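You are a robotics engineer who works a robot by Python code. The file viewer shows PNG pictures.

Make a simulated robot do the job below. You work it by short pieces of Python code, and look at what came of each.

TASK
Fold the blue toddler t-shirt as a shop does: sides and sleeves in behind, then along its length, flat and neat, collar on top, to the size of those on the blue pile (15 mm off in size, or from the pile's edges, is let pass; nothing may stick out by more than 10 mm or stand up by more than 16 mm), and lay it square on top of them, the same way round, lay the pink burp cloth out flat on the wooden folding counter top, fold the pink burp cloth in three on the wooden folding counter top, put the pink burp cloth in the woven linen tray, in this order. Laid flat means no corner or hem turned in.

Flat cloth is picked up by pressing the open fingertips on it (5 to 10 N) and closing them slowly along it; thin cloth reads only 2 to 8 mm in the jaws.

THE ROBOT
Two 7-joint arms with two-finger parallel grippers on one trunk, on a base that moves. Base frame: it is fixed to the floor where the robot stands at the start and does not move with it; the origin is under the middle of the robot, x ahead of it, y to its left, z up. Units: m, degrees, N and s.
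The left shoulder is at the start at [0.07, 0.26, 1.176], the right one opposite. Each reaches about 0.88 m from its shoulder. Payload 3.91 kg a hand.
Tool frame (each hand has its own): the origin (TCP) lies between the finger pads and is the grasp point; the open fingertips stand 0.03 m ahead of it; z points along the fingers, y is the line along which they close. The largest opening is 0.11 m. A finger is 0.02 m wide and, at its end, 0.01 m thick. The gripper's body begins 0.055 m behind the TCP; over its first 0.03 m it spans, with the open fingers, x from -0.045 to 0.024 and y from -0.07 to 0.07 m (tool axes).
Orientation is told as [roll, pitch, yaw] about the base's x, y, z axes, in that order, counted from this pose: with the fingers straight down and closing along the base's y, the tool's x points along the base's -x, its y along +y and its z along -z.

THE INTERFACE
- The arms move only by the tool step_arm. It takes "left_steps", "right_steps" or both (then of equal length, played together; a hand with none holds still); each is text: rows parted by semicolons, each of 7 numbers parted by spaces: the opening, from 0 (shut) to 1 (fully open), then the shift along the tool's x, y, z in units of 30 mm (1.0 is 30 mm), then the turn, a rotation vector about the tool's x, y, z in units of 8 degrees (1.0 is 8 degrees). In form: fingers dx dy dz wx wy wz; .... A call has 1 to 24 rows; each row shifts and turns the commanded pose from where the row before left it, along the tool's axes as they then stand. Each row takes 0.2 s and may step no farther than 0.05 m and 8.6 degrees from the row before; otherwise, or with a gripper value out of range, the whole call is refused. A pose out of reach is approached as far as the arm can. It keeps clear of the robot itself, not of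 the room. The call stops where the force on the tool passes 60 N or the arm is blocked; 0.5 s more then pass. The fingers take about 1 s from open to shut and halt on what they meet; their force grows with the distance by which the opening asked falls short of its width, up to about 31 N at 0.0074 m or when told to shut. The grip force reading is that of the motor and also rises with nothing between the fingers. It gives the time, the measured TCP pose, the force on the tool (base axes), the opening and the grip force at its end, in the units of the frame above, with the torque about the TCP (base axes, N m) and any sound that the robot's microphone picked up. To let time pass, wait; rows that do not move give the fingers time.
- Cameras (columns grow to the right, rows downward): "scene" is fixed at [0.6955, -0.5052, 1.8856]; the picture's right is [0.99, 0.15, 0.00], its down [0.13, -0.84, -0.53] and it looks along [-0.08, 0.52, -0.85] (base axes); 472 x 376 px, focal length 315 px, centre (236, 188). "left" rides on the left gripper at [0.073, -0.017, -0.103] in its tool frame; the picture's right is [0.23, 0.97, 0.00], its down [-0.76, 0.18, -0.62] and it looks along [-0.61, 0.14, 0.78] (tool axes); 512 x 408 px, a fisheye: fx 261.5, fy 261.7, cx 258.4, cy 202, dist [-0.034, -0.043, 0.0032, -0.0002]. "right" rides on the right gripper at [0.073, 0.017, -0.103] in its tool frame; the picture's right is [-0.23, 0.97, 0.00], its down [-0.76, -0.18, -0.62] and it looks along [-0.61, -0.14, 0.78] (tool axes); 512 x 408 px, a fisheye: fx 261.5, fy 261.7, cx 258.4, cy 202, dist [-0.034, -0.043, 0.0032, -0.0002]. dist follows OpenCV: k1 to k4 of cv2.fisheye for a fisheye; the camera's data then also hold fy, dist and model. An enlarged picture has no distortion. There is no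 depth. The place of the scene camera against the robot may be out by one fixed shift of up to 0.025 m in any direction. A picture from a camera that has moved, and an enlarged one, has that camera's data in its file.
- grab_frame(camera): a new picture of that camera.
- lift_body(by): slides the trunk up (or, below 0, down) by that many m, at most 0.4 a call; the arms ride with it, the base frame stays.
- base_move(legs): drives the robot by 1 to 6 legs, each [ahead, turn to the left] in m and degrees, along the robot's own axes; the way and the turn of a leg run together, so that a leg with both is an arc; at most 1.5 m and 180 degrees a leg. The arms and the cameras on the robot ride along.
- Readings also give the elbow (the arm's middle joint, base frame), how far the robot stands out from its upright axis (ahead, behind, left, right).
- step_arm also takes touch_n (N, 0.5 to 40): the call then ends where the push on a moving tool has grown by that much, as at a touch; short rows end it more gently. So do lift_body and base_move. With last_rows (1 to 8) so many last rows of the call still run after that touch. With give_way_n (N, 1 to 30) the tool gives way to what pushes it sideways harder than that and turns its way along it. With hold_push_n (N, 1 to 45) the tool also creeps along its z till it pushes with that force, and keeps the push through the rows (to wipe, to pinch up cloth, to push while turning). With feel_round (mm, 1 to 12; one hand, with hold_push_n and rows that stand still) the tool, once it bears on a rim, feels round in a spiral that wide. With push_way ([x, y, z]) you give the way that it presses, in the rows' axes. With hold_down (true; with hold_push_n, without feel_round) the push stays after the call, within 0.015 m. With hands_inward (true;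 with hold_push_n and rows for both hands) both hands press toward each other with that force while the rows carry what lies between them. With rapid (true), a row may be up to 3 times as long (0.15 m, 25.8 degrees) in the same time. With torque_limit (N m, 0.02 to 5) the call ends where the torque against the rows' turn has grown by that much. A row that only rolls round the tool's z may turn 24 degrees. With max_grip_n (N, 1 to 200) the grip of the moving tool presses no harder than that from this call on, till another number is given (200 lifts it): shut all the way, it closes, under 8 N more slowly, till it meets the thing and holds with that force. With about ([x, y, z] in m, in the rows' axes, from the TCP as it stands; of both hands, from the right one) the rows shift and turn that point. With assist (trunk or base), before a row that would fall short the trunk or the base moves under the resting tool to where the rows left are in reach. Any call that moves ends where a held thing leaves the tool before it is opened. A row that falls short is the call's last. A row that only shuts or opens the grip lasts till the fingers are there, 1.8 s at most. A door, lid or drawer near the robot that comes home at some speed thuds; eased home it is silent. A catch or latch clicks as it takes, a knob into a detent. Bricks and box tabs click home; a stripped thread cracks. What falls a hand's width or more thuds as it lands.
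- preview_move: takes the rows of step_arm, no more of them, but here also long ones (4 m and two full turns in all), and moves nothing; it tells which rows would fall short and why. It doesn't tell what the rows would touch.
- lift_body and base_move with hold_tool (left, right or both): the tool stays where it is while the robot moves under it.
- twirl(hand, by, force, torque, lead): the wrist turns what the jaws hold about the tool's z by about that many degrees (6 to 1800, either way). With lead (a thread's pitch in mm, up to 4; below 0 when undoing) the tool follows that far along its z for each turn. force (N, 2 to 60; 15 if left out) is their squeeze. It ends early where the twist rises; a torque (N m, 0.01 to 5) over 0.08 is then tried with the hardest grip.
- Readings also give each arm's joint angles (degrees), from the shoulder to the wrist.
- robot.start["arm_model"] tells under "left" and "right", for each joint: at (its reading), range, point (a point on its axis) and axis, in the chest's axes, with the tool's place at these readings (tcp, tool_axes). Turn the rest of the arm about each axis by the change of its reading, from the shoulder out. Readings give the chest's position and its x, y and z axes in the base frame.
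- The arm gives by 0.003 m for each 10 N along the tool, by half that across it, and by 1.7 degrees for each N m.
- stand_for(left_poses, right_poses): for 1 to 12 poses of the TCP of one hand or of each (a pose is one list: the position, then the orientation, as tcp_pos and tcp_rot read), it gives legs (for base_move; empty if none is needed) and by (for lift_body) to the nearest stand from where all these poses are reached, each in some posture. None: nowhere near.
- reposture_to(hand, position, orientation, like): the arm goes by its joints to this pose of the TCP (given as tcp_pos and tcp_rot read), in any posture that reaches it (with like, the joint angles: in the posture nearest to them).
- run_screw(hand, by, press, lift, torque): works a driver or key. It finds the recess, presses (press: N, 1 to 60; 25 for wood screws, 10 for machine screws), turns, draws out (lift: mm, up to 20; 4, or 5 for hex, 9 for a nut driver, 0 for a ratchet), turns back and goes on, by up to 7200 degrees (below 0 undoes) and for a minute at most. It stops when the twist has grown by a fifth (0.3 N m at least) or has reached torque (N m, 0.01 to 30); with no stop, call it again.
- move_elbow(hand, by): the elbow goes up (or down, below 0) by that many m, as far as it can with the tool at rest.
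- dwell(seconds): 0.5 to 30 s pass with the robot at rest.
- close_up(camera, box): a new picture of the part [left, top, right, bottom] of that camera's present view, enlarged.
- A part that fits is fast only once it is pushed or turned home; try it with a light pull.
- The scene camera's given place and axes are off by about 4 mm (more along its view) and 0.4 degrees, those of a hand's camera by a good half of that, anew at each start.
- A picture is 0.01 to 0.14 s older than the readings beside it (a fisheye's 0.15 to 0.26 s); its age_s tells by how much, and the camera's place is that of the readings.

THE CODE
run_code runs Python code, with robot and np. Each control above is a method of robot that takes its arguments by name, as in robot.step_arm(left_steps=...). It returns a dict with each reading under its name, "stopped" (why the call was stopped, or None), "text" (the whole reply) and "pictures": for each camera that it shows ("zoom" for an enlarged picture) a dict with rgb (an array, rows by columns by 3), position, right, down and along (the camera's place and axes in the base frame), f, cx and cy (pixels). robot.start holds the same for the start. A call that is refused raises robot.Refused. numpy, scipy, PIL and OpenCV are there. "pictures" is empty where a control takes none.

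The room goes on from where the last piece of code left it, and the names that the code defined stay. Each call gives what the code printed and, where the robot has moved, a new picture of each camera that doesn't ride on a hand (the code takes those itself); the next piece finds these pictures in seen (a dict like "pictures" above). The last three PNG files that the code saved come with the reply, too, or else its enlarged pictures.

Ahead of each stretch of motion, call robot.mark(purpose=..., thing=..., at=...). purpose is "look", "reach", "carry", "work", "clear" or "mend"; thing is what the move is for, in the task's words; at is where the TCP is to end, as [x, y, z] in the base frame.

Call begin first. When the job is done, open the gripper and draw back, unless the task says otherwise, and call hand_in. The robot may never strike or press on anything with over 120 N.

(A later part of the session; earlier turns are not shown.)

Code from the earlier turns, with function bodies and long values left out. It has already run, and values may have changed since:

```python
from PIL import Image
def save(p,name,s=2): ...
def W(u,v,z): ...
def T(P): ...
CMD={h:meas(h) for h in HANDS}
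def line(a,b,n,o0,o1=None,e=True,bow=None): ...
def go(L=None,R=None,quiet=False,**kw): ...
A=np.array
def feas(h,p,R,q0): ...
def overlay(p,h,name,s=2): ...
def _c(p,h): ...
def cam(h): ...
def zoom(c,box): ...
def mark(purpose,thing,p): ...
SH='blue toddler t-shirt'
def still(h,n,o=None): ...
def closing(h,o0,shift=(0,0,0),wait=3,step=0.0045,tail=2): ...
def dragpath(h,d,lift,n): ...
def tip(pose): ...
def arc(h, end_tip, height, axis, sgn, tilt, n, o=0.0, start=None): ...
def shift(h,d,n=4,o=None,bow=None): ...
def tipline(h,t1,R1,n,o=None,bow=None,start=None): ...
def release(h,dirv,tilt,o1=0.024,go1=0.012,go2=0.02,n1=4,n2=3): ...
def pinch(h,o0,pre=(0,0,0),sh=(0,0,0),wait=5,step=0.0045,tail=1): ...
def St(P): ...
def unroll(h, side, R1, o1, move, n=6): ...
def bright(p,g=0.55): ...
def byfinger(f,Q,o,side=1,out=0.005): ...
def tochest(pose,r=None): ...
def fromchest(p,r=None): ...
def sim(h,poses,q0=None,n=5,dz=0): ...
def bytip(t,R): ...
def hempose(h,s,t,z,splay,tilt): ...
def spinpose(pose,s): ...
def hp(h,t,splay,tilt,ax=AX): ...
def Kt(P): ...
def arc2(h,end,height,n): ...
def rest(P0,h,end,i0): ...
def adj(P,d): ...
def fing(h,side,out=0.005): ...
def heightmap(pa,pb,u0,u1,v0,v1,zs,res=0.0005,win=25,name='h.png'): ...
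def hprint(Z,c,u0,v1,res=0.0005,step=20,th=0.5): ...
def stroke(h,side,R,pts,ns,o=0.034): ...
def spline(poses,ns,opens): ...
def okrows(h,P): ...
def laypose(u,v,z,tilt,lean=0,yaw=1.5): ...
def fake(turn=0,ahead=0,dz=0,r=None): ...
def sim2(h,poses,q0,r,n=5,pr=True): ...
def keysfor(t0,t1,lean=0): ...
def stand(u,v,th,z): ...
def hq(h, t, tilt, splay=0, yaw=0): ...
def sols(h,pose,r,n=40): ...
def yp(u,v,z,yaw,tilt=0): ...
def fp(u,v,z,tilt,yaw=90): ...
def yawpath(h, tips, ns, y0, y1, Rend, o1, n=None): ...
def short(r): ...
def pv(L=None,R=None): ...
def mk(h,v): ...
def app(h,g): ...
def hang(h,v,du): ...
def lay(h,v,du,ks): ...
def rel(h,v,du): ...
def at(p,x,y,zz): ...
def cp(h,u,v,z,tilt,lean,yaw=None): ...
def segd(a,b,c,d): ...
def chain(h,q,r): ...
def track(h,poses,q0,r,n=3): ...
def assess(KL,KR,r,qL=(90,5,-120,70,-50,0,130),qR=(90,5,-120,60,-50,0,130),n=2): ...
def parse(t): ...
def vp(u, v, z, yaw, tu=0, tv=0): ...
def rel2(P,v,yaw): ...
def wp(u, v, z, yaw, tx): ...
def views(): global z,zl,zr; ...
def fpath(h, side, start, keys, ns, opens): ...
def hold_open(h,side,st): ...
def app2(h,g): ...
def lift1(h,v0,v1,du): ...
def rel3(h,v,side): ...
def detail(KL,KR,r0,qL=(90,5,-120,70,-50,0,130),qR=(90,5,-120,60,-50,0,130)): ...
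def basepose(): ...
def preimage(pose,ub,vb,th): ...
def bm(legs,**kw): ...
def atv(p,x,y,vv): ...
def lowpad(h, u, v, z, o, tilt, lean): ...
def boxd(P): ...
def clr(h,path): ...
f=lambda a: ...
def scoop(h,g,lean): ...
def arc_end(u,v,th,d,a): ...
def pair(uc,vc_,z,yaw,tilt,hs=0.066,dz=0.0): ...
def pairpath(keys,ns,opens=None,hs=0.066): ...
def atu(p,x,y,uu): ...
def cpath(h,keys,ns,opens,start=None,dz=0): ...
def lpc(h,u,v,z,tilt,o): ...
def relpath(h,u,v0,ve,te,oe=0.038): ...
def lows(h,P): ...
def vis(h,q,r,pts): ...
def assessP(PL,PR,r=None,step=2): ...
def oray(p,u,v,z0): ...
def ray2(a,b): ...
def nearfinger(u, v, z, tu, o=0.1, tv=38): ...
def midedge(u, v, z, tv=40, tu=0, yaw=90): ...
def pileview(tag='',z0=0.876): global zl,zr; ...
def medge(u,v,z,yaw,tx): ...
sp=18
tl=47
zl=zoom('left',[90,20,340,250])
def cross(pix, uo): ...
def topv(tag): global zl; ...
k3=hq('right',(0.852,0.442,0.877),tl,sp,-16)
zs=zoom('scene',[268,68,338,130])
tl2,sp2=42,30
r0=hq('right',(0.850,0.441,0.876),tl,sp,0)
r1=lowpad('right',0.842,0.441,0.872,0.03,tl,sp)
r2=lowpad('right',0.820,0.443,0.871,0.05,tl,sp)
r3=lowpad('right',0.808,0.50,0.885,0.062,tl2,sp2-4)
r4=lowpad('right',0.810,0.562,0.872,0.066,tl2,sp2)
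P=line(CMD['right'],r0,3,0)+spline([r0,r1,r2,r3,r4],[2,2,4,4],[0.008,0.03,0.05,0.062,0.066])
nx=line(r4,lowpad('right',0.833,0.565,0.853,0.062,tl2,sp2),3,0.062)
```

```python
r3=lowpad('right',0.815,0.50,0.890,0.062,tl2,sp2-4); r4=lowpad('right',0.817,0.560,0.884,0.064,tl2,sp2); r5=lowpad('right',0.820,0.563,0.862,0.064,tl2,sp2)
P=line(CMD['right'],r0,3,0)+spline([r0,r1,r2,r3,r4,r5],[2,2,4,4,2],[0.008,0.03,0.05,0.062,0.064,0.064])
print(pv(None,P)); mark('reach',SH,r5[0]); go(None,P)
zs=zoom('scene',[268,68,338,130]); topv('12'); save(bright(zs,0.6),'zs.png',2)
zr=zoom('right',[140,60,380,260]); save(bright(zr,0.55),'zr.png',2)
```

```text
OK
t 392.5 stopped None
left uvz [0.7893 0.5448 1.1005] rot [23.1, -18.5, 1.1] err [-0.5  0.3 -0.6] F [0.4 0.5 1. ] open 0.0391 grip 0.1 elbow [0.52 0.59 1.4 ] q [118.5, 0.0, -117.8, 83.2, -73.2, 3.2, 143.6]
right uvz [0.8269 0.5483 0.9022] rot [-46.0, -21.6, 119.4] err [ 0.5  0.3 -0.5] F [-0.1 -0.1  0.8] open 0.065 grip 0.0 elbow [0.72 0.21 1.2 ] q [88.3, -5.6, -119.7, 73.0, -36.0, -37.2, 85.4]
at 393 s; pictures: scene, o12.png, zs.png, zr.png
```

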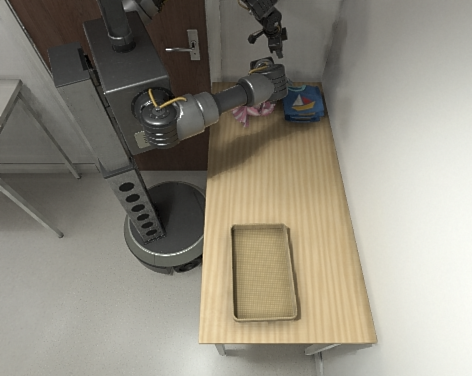

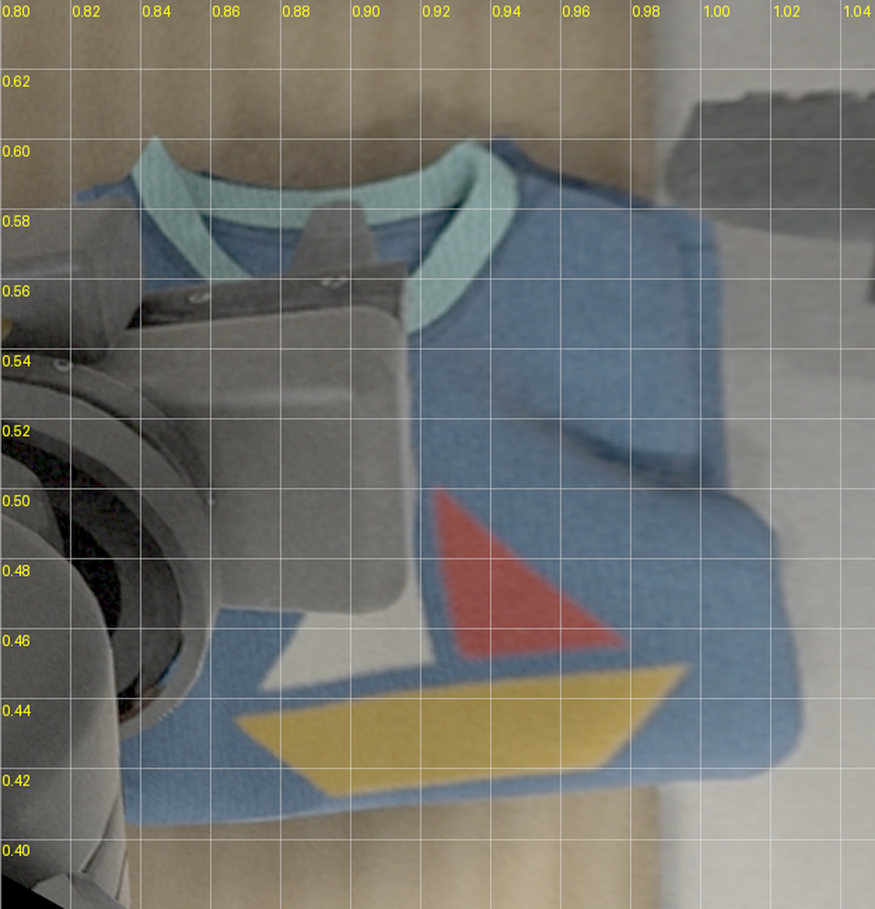

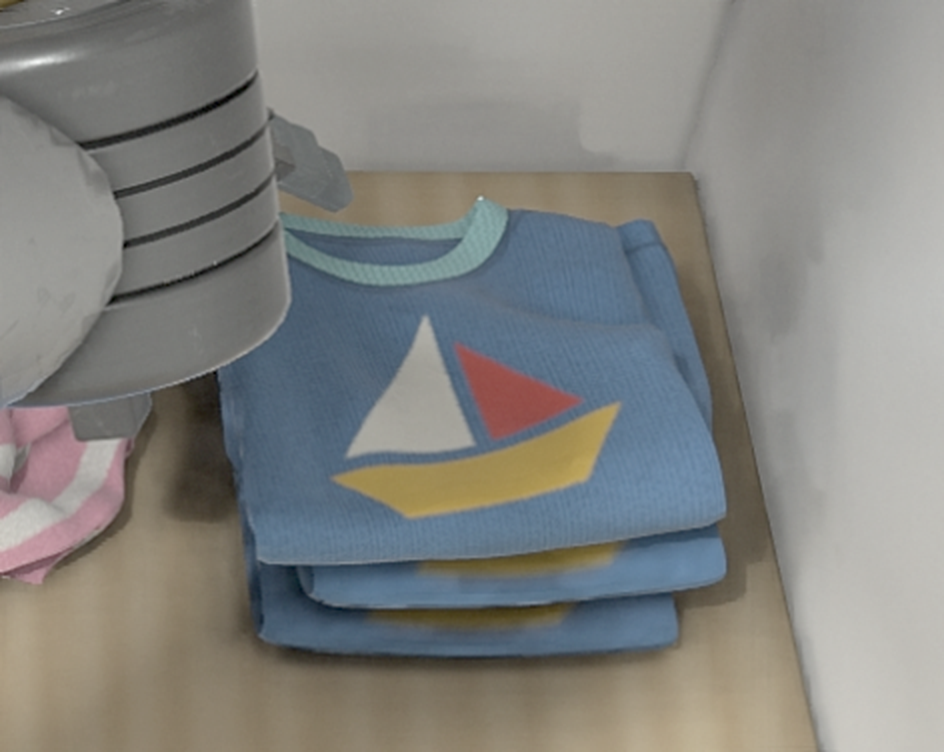

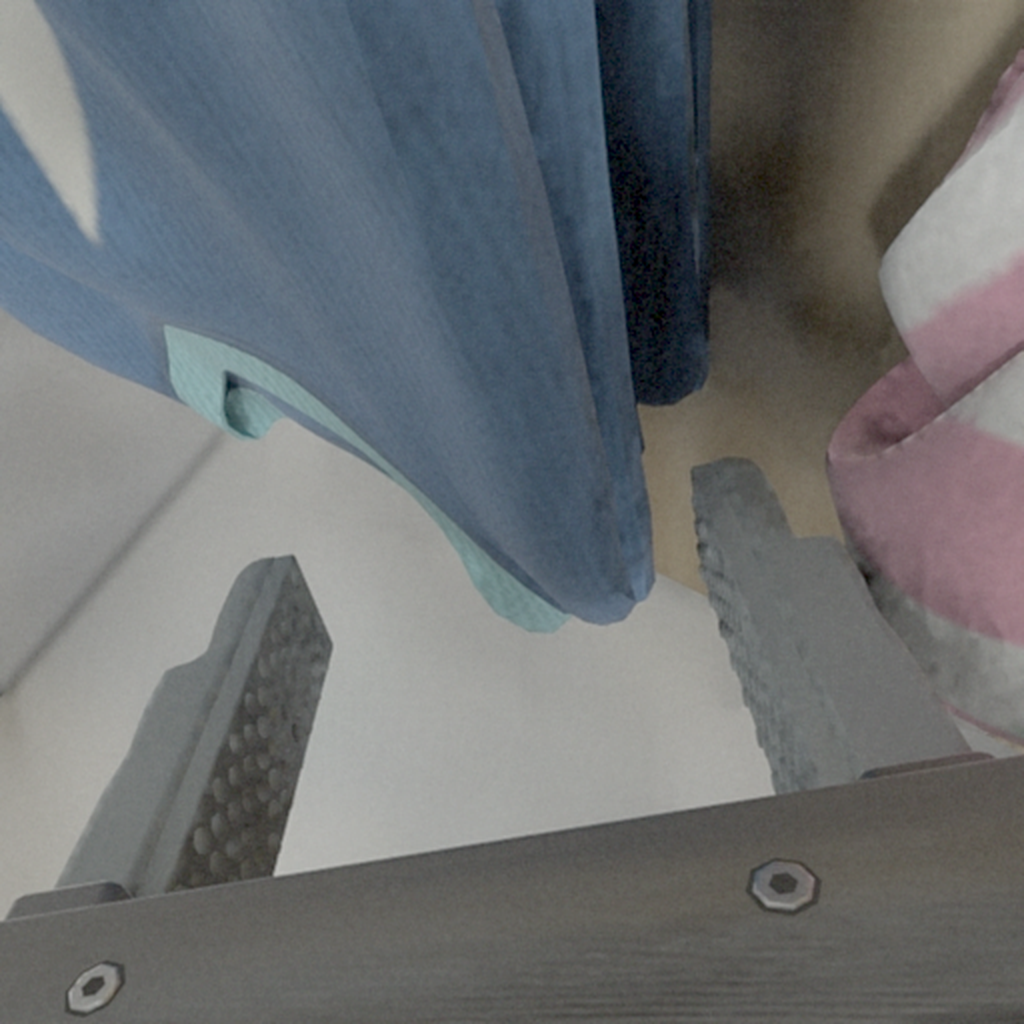

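```python
vg=0.564
K=[r5,lowpad('right',0.832,vg,0.858,0.058,tl2,sp2),lowpad('right',0.834,vg,0.868,0.038,tl2,sp2),lowpad('right',0.836,vg,0.874,0.018,tl2,sp2),hq('right',(0.839,vg,0.879),tl2,sp2)]
P=spline(K,[2,2,2,2],[0.064,0.058,0.038,0.018,0.0]); P+=[P[-1]]*2
mark('reach',SH,K[-1][0]); go(None,P)
zs=zoom('scene',[268,68,338,130]); topv('13'); save(bright(zs,0.6),'zs.png',2)
zr=zoom('right',[140,60,380,260]); save(bright(zr,0.55),'zr.png',2)
```

```text
t 394.6 stopped None
left uvz [0.7893 0.5448 1.1005] rot [23.1, -18.5, 1.1] err [-0.5  0.3 -0.6] F [0.4 0.7 0.9] open 0.0391 grip 0.1 elbow [0.52 0.59 1.4 ] q [118.5, 0.0, -117.8, 83.2, -73.2, 3.2, 143.6]
right uvz [0.8225 0.5494 0.8979] rot [-45.8, -21.6, 119.7] err [ 0.9  0.4 -0.4] F [ 0.5 -0.2  1.1] open 0.005 grip 25.8 elbow [0.72 0.21 1.2 ] q [87.7, -5.7, -119.4, 73.0, -35.8, -37.6, 84.8]
at 395 s; pictures: scene, o13.png, zs.png, zr.png
```

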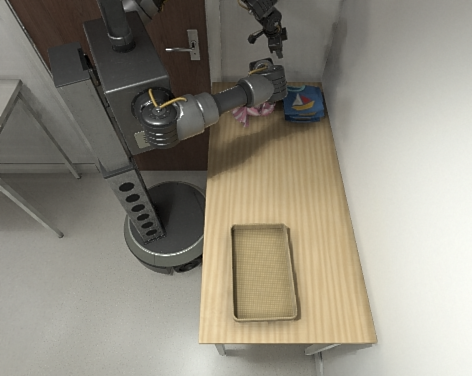

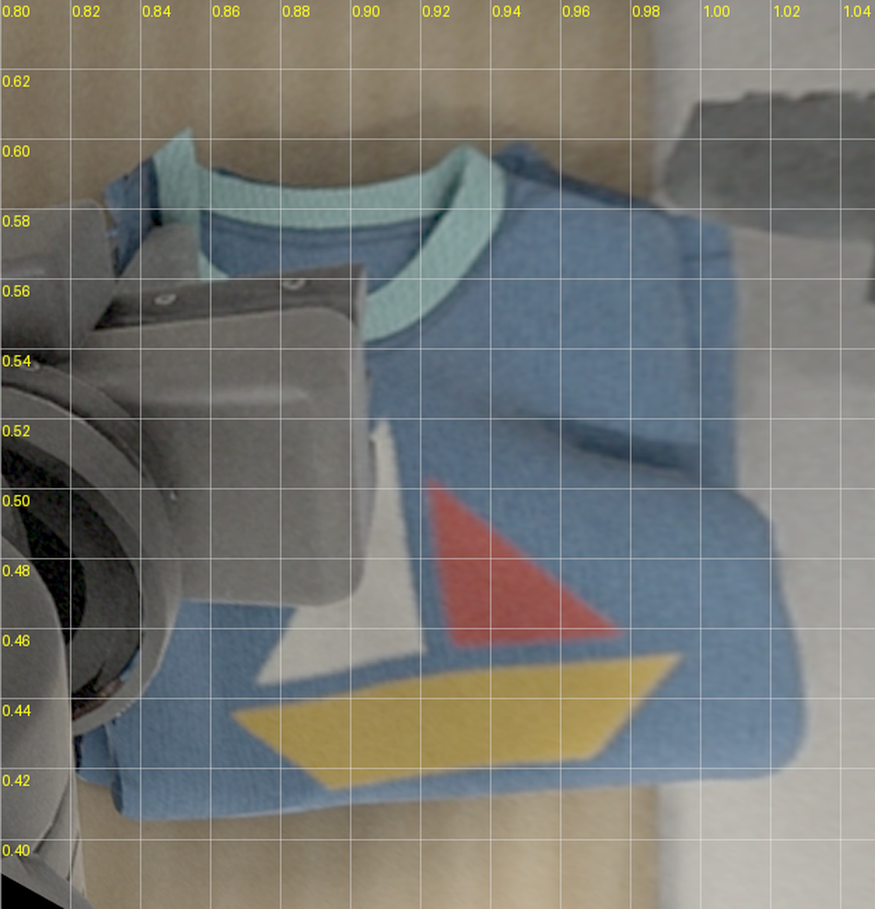

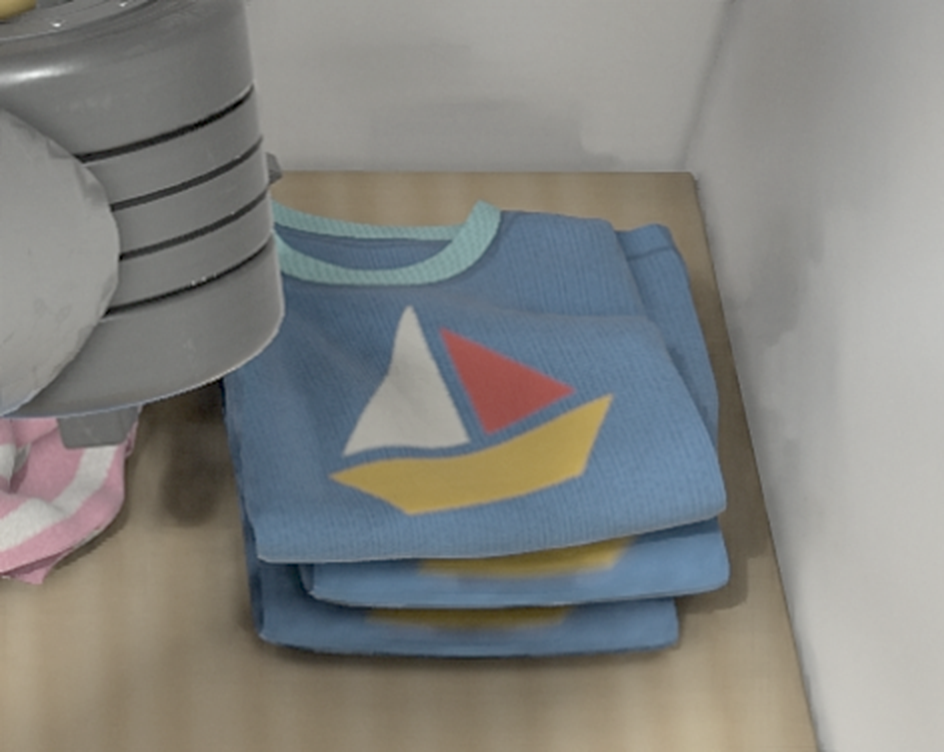

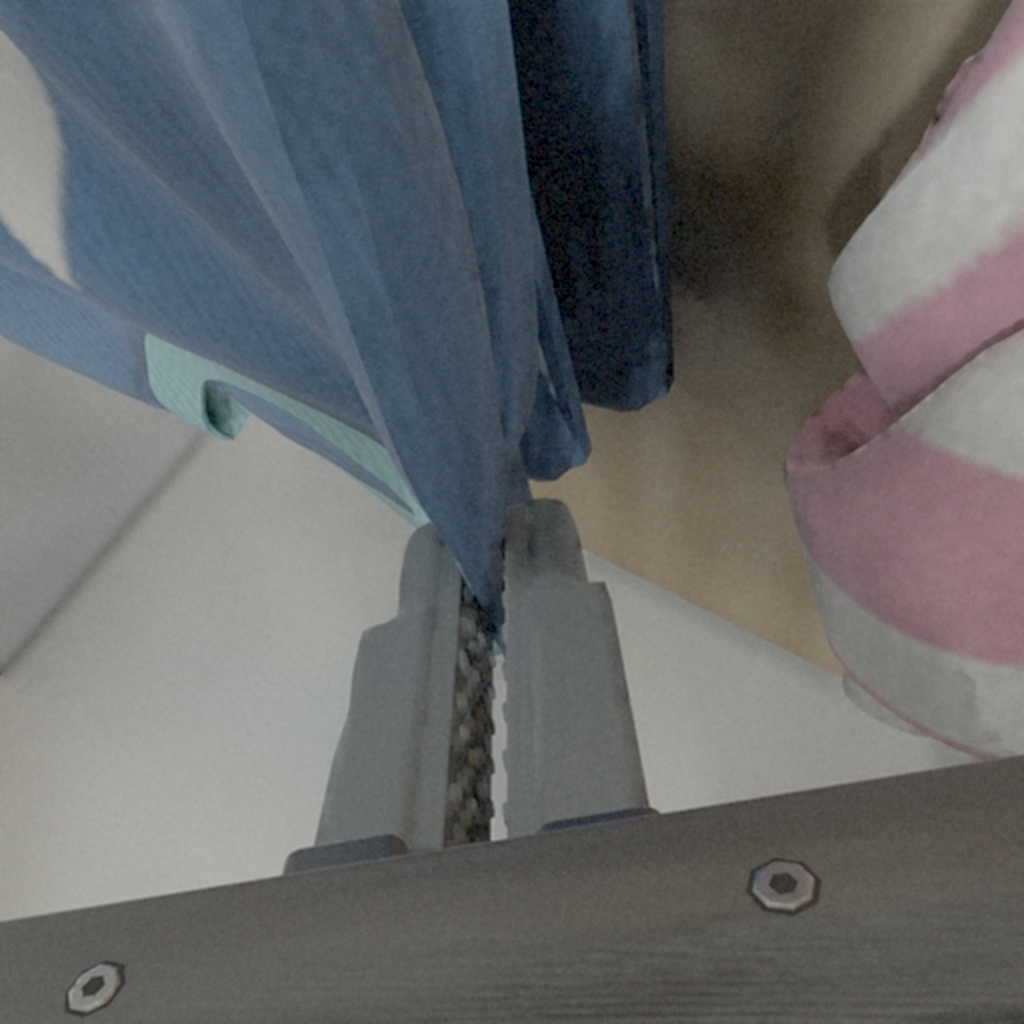

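```python
k4=hq('right',(0.855,vg+0.004,0.883),tl2,sp2)
mark('work',SH,k4[0]); go(None,line(CMD['right'],k4,4,0,bow=W(0,0.001,0.003)))
zs=zoom('scene',[268,68,338,130]); topv('14'); save(np.hstack([A(Image.open('o13.png')),A(Image.open('o14.png'))]),'o.png',1); save(bright(zs,0.6),'zs.png',2)
zr=zoom('right',[100,20,380,260]); save(bright(zr,0.55),'zr.png',2)
```

```text
t 395.7 stopped None
left uvz [0.7892 0.5449 1.1005] rot [23.1, -18.5, 1.1] err [-0.5  0.5 -0.6] F [0.3 0.7 0.9] open 0.0391 grip 0.1 elbow [0.52 0.59 1.4 ] q [118.5, 0.0, -117.8, 83.2, -73.2, 3.1, 143.6]
right uvz [0.8381 0.5534 0.9017] rot [-45.8, -21.6, 119.7] err [ 0.5  0.4 -0.6] F [-0.7  0.2  1. ] open 0.005 grip 25.6 elbow [0.72 0.22 1.2 ] q [88.3, -6.1, -120.7, 69.8, -34.2, -34.4, 83.7]
at 396 s; pictures: scene, o.png, zs.png, zr.png
```

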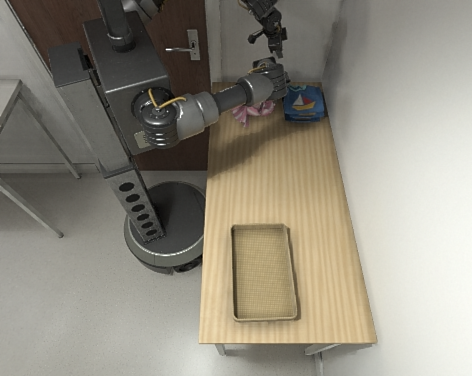

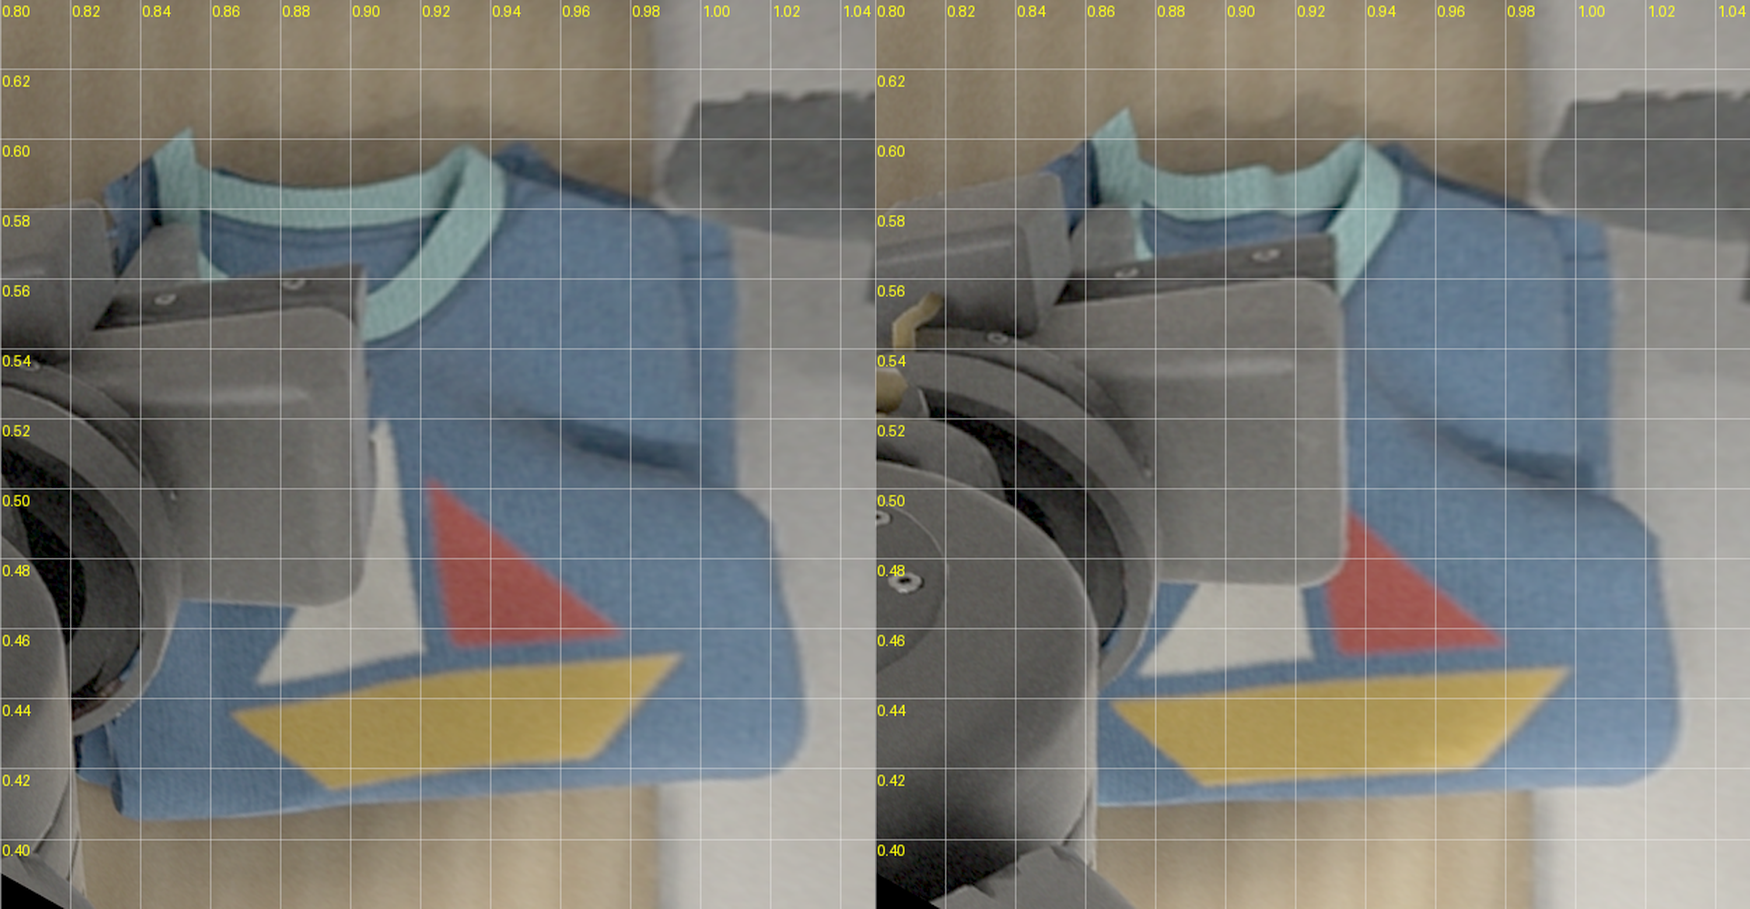

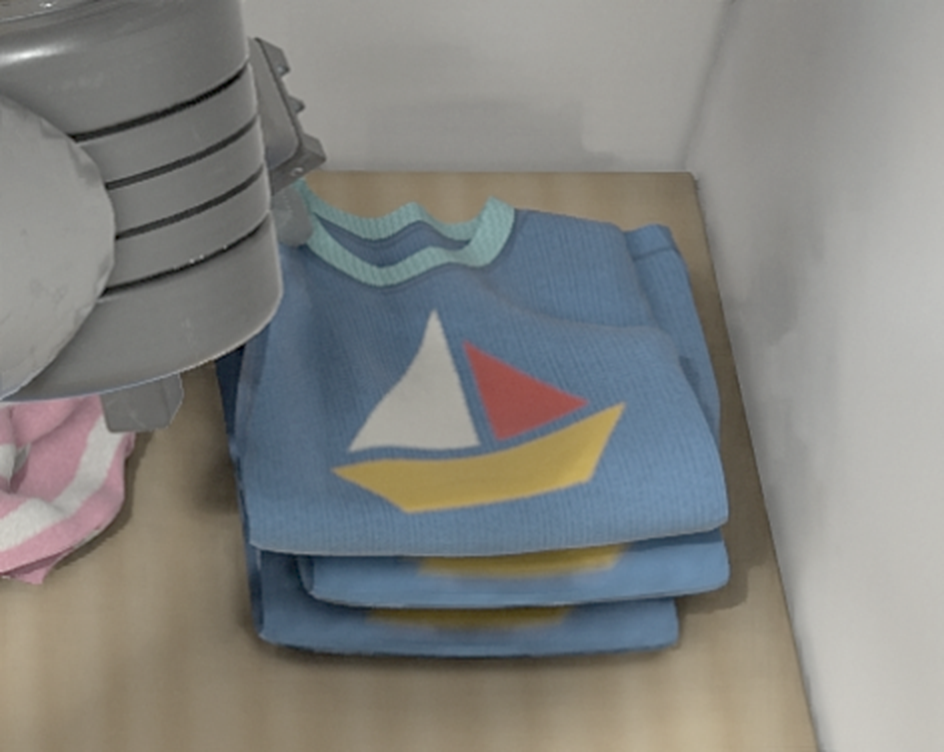

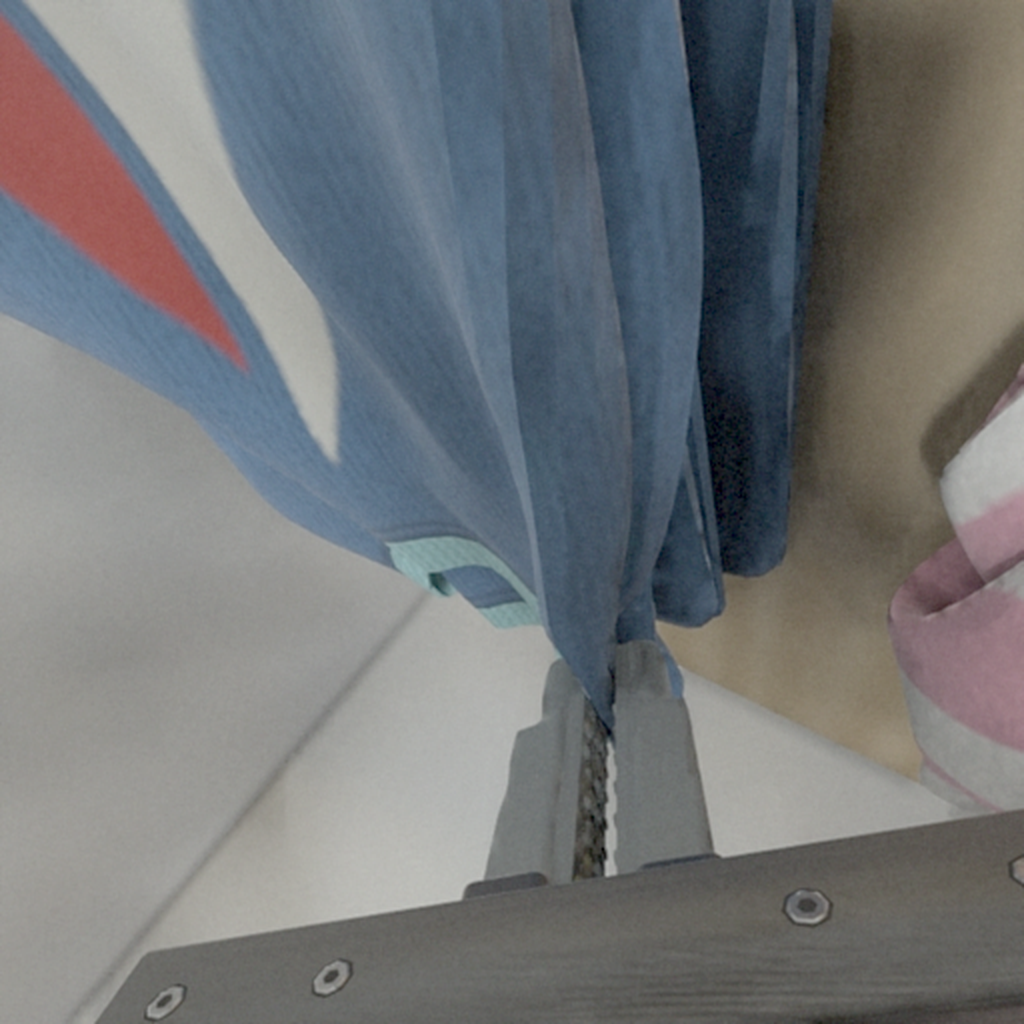

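```python
r1=lowpad('right',0.850,vg+0.004,0.877,0.028,tl2,sp2); r2=lowpad('right',0.826,vg+0.003,0.878,0.045,tl2,sp2)
r3=lowpad('right',0.808,0.50,0.905,0.04,tl2-4,sp2-4); r4=hq('right',(0.80,0.41,0.915),30,22)
P=spline([CMD['right'],r1,r2,r3,r4],[2,3,4,5],[0.005,0.028,0.045,0.04,0.02])
print(okrows('right',P),pv(None,P)); mark('clear',SH,r4[0]); go(None,P)
zs=zoom('scene',[268,68,338,130]); topv('15'); save(bright(zs,0.6),'zs.png',2)
zr=zoom('right',[60,40,380,290]); save(bright(zr,0.55),'zr.png',2)
```

```text
(np.float64(0.0228), np.float64(1.79)) OK
t 398.9 stopped None
left uvz [0.7893 0.5445 1.1006] rot [23.1, -18.5, 1.1] err [-0.4  0.  -0.5] F [0.4 0.6 1.1] open 0.0391 grip 0.2 elbow [0.52 0.59 1.4 ] q [118.7, 0.0, -117.7, 83.1, -73.3, 3.3, 143.5]
right uvz [0.7862 0.3987 0.9388] rot [-32.0, -18.9, 109.8] err [ 0.1 -0.  -0.3] F [-0.2  0.1  0.5] open 0.0202 grip 0.0 elbow [0.77 0.11 1.26] q [96.4, 11.5, -113.1, 105.7, -58.4, -35.4, 107.8]
at 399 s; pictures: scene, o15.png, zs.png, zr.png
```

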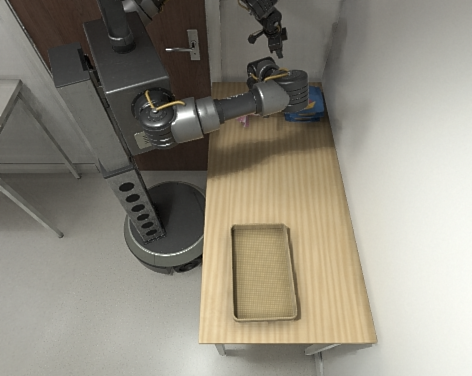

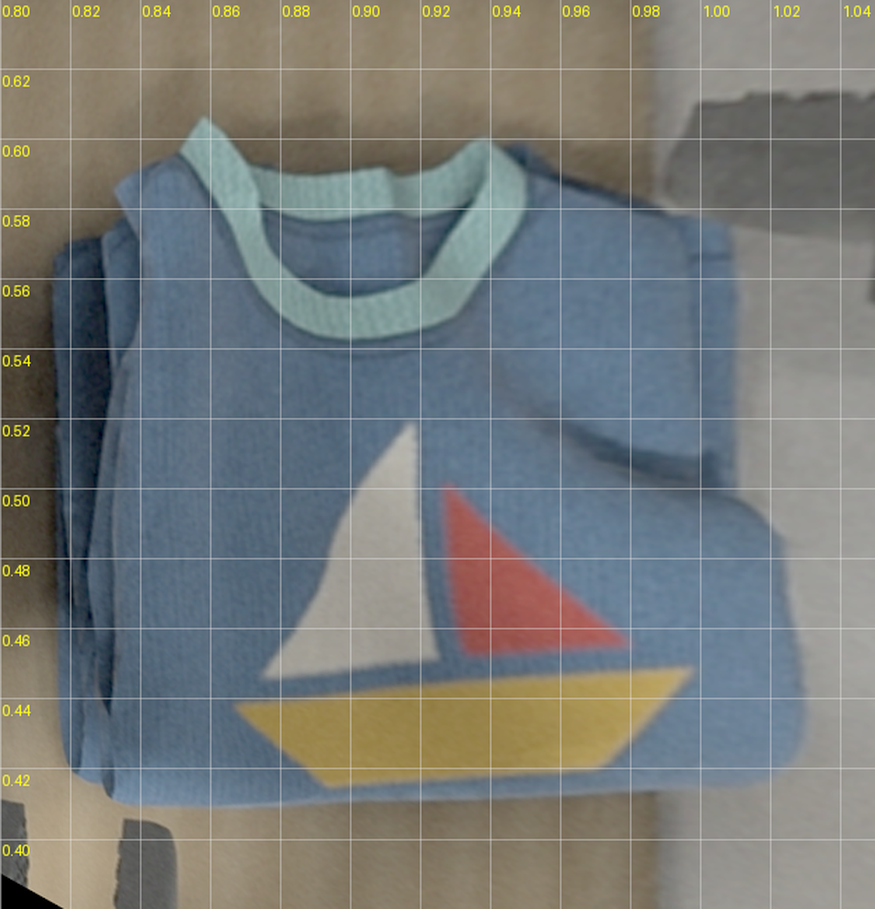

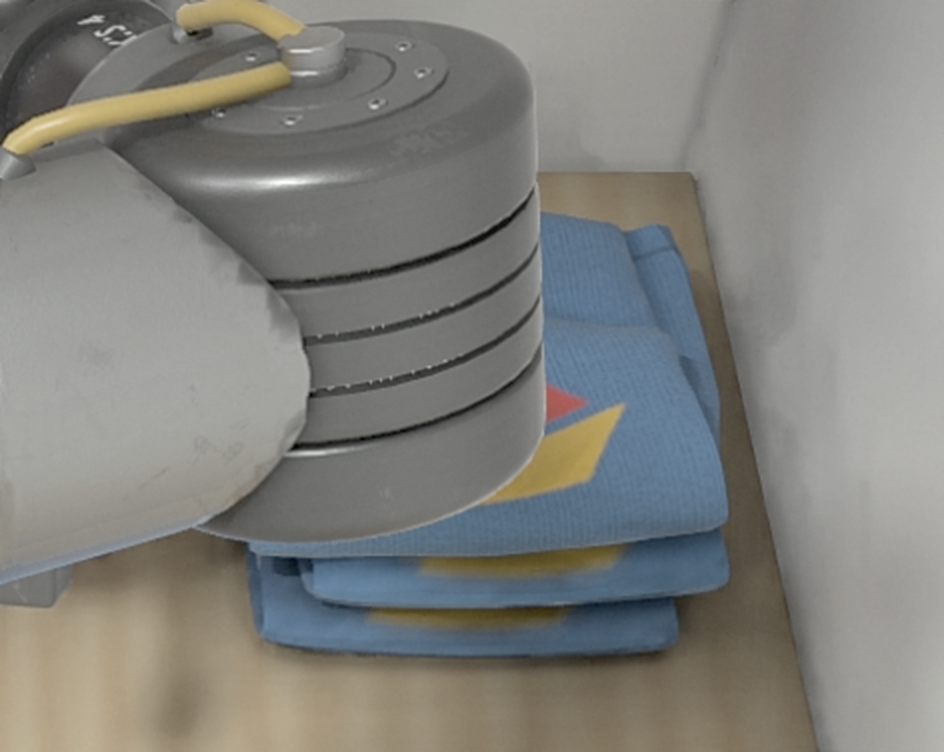

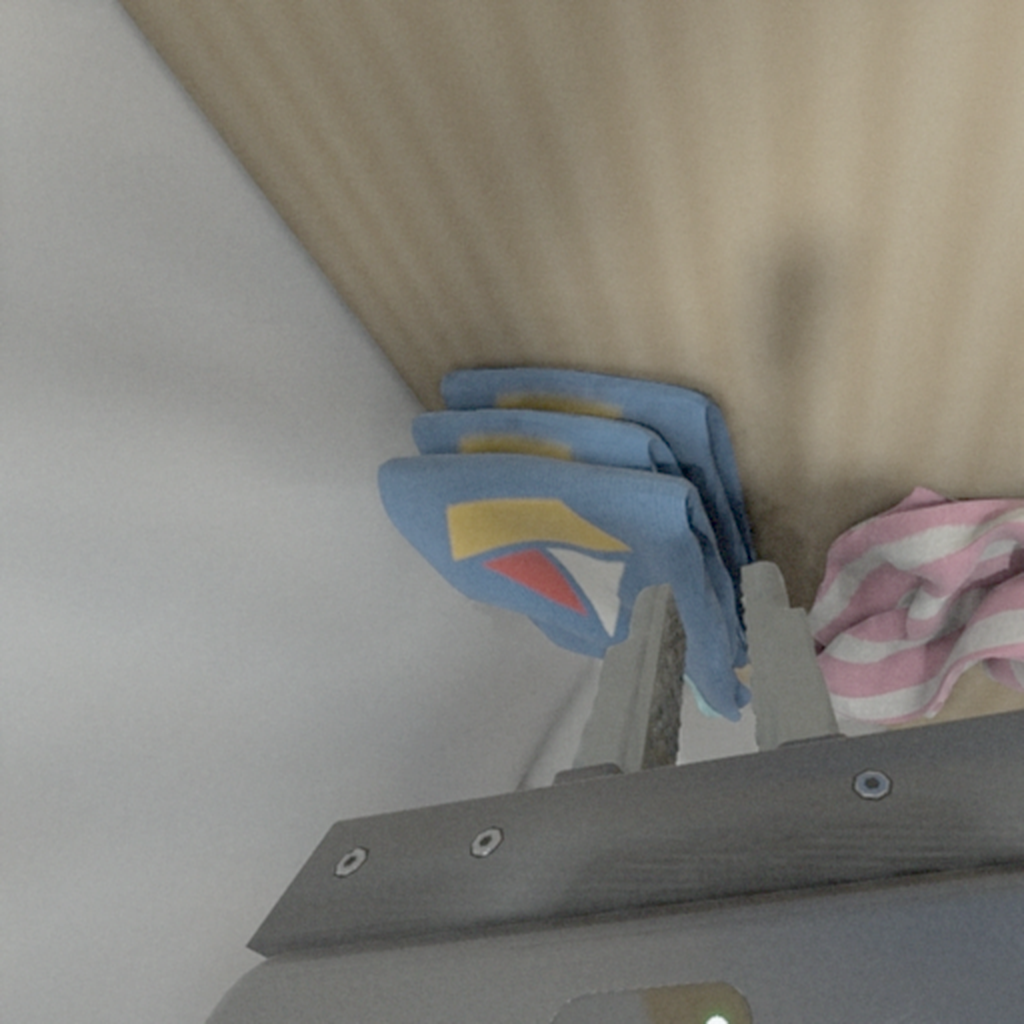

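```python
def pusher(uface,v,z,tv=25):
    p,R=vp(0,0,0,90,0,tv); sx=-np.sign(R[2,0])
    return (W(uface-0.0105,v,z)-0.03*R[:,2]-sx*0.01*R[:,0],R)
q0=pusher(0.820,0.428,0.868); q1=pusher(0.828,0.431,0.857); q2=pusher(0.8475,0.431,0.857)
P=spline([CMD['right'],q0,q1],[6,2],[0.02,0.0,0.0]); P2=line(q1,q2,4,0)
print(okrows('right',P),pv(None,P+P2)); a,b=assessP(None,P+P2)
```

```text
(np.float64(0.0106), np.float64(5.02)) OK
{'eL': 0.0, 'eR': 0.0, 'mL': 17.0, 'mR': 25.0, 'd': 0.06, 'wall': 0.046} end q [ 122.   -2. -124.   84.  -67.    7.  146.] [  86.   14. -105.   73.  -49.    4.   84.] elbows [0.52 0.58 1.41] [0.77 0.1  1.19]
at 399 s; pictures: scene
```

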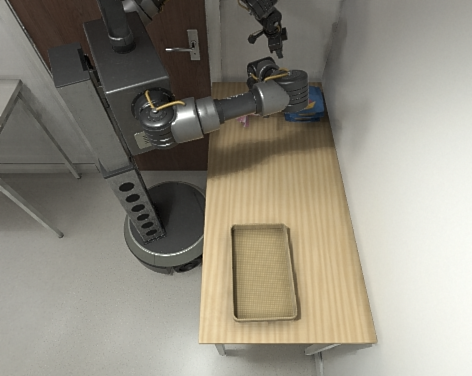

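```python
q1=pusher(0.826,0.431,0.858); q2=pusher(0.8455,0.431,0.858)
P=spline([CMD['right'],q0,q1],[6,2],[0.02,0.0,0.0]); P2=line(q1,q2,4,0)
mark('reach',SH,q1[0]); go(None,P,quiet=True); mark('work',SH,q2[0]); go(None,P2)
topv('16'); save(np.hstack([A(Image.open('o15.png')),A(Image.open('o16.png'))]),'o.png',1)
zr=zoom('right',[60,40,380,290]); save(bright(zr,0.55),'zr.png',2)
zs=zoom('scene',[268,68,338,130]); save(bright(zs,0.6),'zs.png',2)
```

```text
t 402.3 stopped None
left uvz [0.7893 0.5447 1.1005] rot [23.1, -18.5, 1.1] err [-0.5  0.2 -0.6] F [0.4 0.8 1.2] open 0.0391 grip 0.1 elbow [0.52 0.59 1.4 ] q [118.6, 0.0, -117.8, 83.1, -73.3, 3.2, 143.6]
right uvz [0.8356 0.4279 0.8889] rot [0.3, -24.7, 98.2] err [ 0.6  0.5 -0.5] F [-0.2  0.4  0.8] open 0.0 grip 23.9 elbow [0.77 0.1  1.2 ] q [87.8, 13.3, -108.2, 73.5, -46.8, 5.3, 86.6]
at 402 s; pictures: scene, o.png, zr.png, zs.png
```

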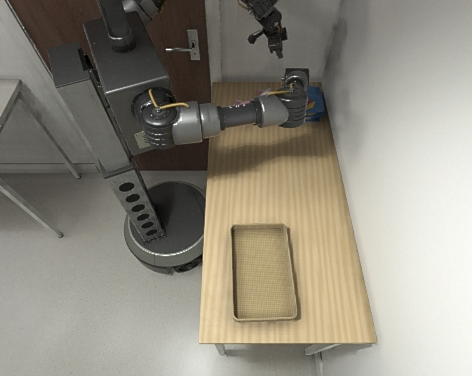

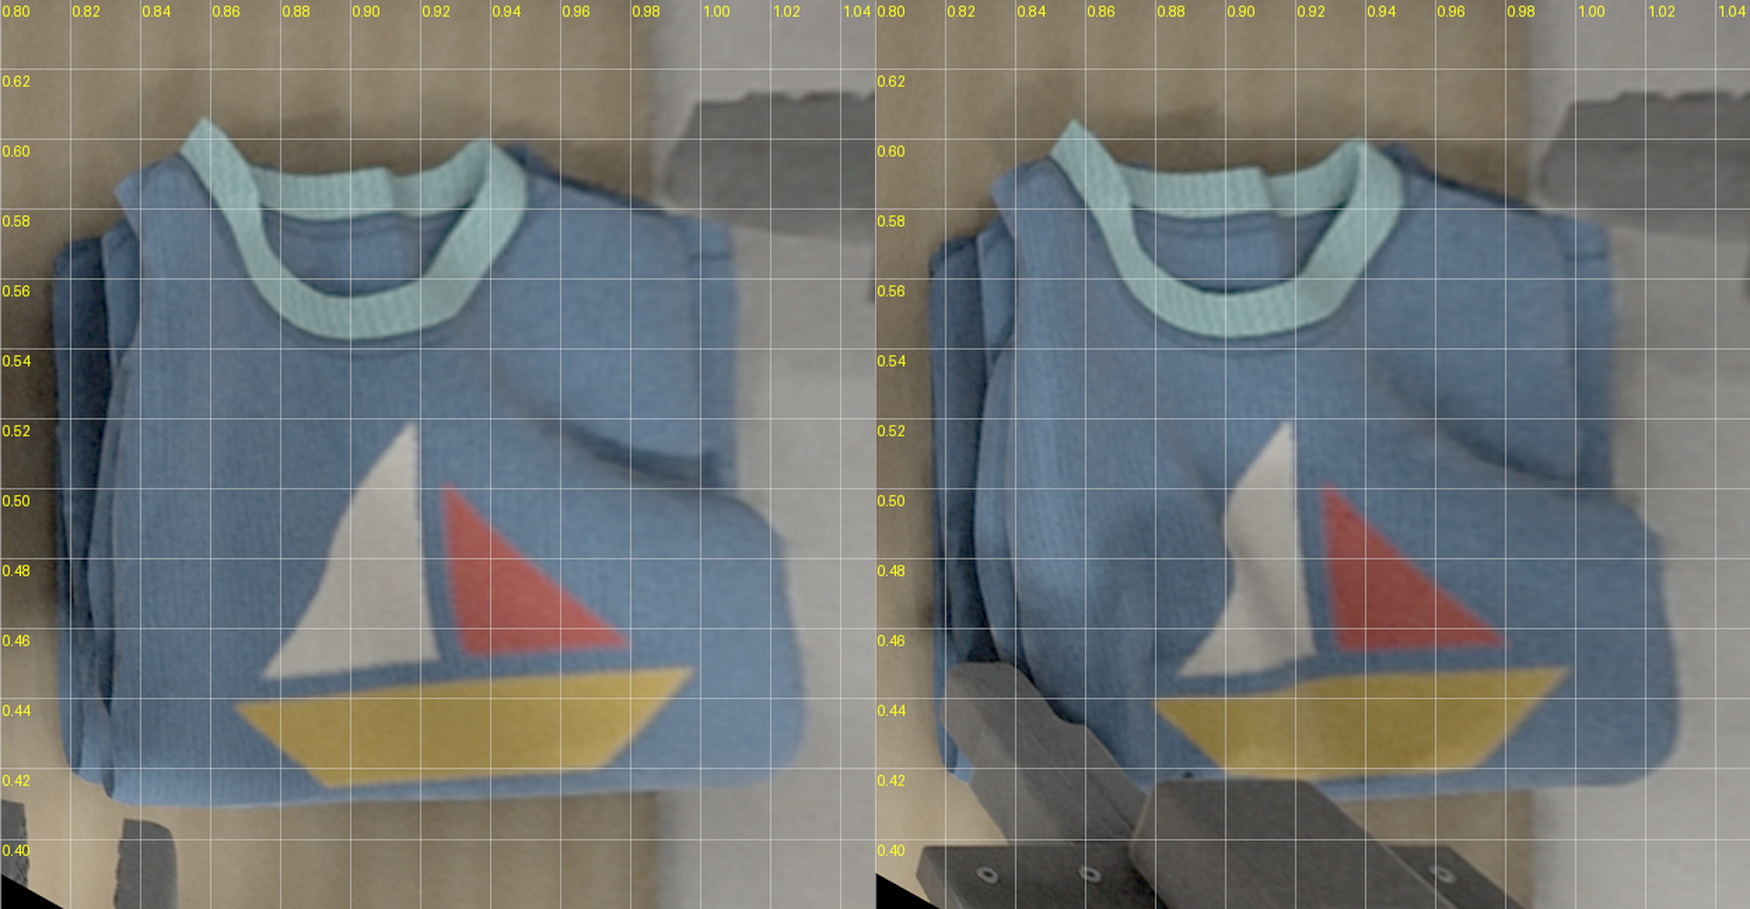

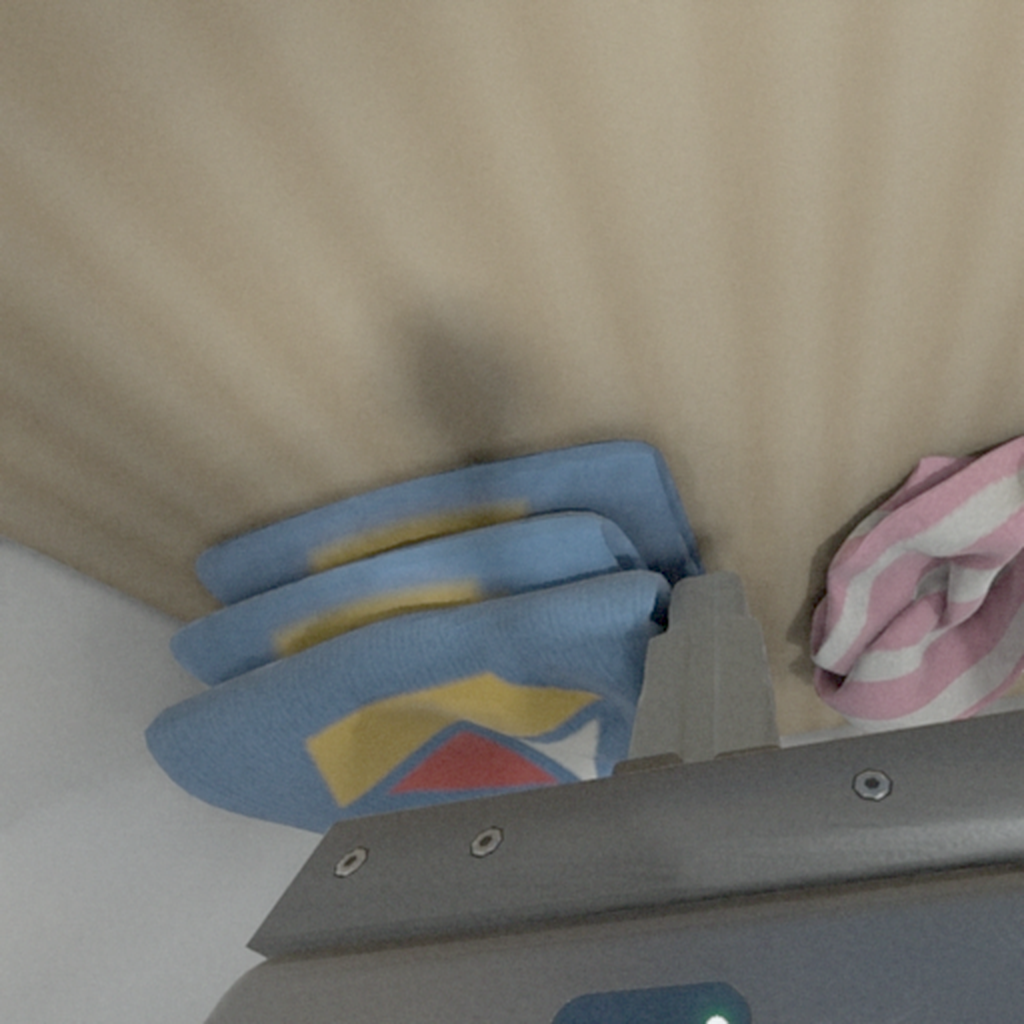

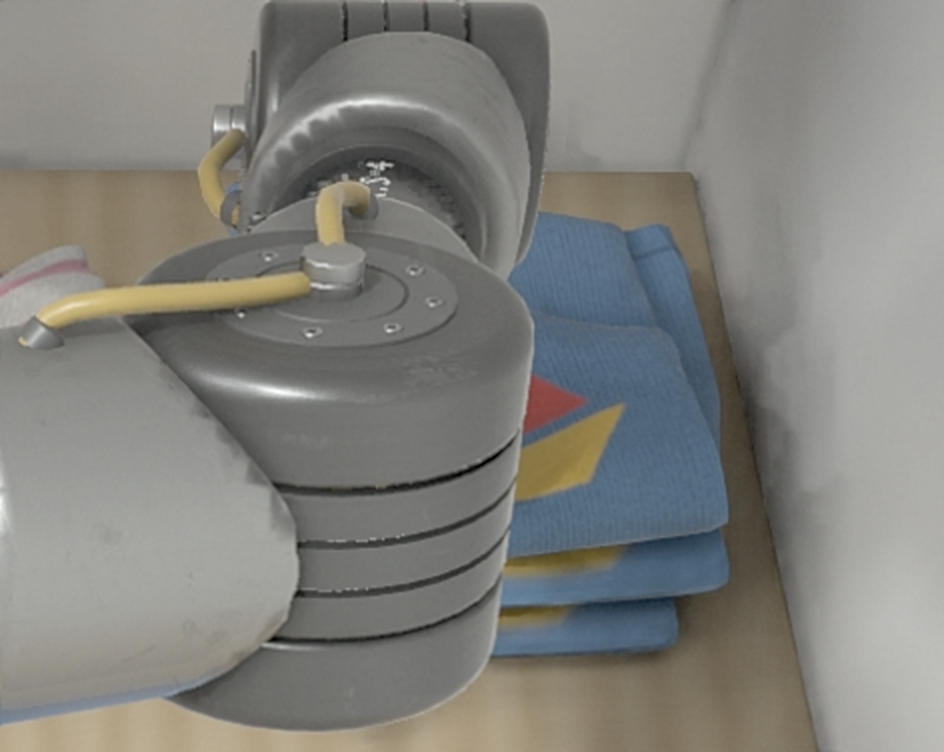

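```python
lR2=30
def lpr(u,v,z,tilt,o,lean=lR2):
    p,R=cp('right',u,v,z,tilt,lean); n=R[:,1]*np.sign(T(R[:,1])[1]); return (p+n*o/2,R)
pre=lpr(0.994,0.396,0.868,40,0.056)
K=[CMD['right'],pusher(0.830,0.415,0.872),cp('right',0.88,0.385,0.925,32,10,yaw=120),cp('right',0.97,0.392,0.918,39,27,yaw=170),pre]
P=spline(K,[2,5,7,4],[0,0,0.03,0.056,0.056])
print(okrows('right',P),pv(None,P)); a,b=assessP(None,P); print(lows('right',P)[::2])
print(np.round([T(p+R@A([0.073,0.017,-0.103])) for p,R,o in P],3)[::3])
```

```text
(np.float64(0.0209), np.float64(7.27)) OK
{'eL': 0.0, 'eR': 0.0, 'mL': 17.0, 'mR': 34.0, 'd': 0.073, 'wall': 0.034} end q [ 122.   -2. -124.   84.  -67.    7.  146.] [  83.   22. -109.   72.  -22.  -19.  -12.] elbows [0.52 0.58 1.41] [0.78 0.04 1.18]
[[0.897 0.376 0.935 0.827 0.424 0.864]
 [0.753 0.352 0.947 0.814 0.406 0.881]
 [0.781 0.32  0.958 0.836 0.383 0.903]
 [0.817 0.298 0.959 0.864 0.369 0.911]
 [0.853 0.288 0.951 0.894 0.361 0.906]
 [0.891 0.284 0.944 0.927 0.358 0.9  ]
 [0.867 0.316 0.928 0.942 0.368 0.893]
 [0.89  0.316 0.911 0.964 0.373 0.884]
 [0.907 0.328 0.888 0.98  0.387 0.864]]
[[0.81  0.311 0.958]
 [0.823 0.278 0.983]
 [0.878 0.253 1.001]
 [0.925 0.257 1.009]
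 [0.963 0.269 1.015]
 [0.983 0.291 1.004]]
at 402 s; pictures: scene
```

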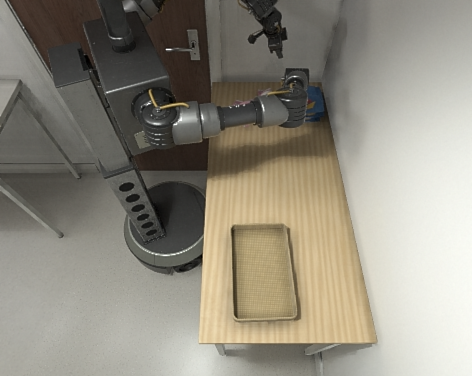

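```python
mark('reach',SH,pre[0]); go(None,P)
topv('17')
zr=zoom('right',[150,70,390,270]); save(bright(zr,0.55),'zr.png',2)
zs=zoom('scene',[268,68,338,130]); save(bright(zs,0.6),'zs.png',2)
```

```text
t 406.3 stopped None
left uvz [0.7895 0.5448 1.1004] rot [23.1, -18.5, 1.1] err [-0.3  0.3 -0.7] F [0.6 0.4 1.1] open 0.0391 grip 0.1 elbow [0.52 0.59 1.4 ] q [119.0, -0.2, -118.5, 83.3, -72.5, 3.7, 143.9]
right uvz [0.9797 0.4017 0.905 ] rot [-44.1, 22.5, 168.4] err [ 0.7  0.9 -0.9] F [0.2 0.1 0.7] open 0.0554 grip 0.1 elbow [0.78 0.06 1.2 ] q [89.1, 18.8, -122.9, 71.8, -15.9, -16.1, -2.6]
at 406 s; pictures: scene, o17.png, zr.png, zs.png
```

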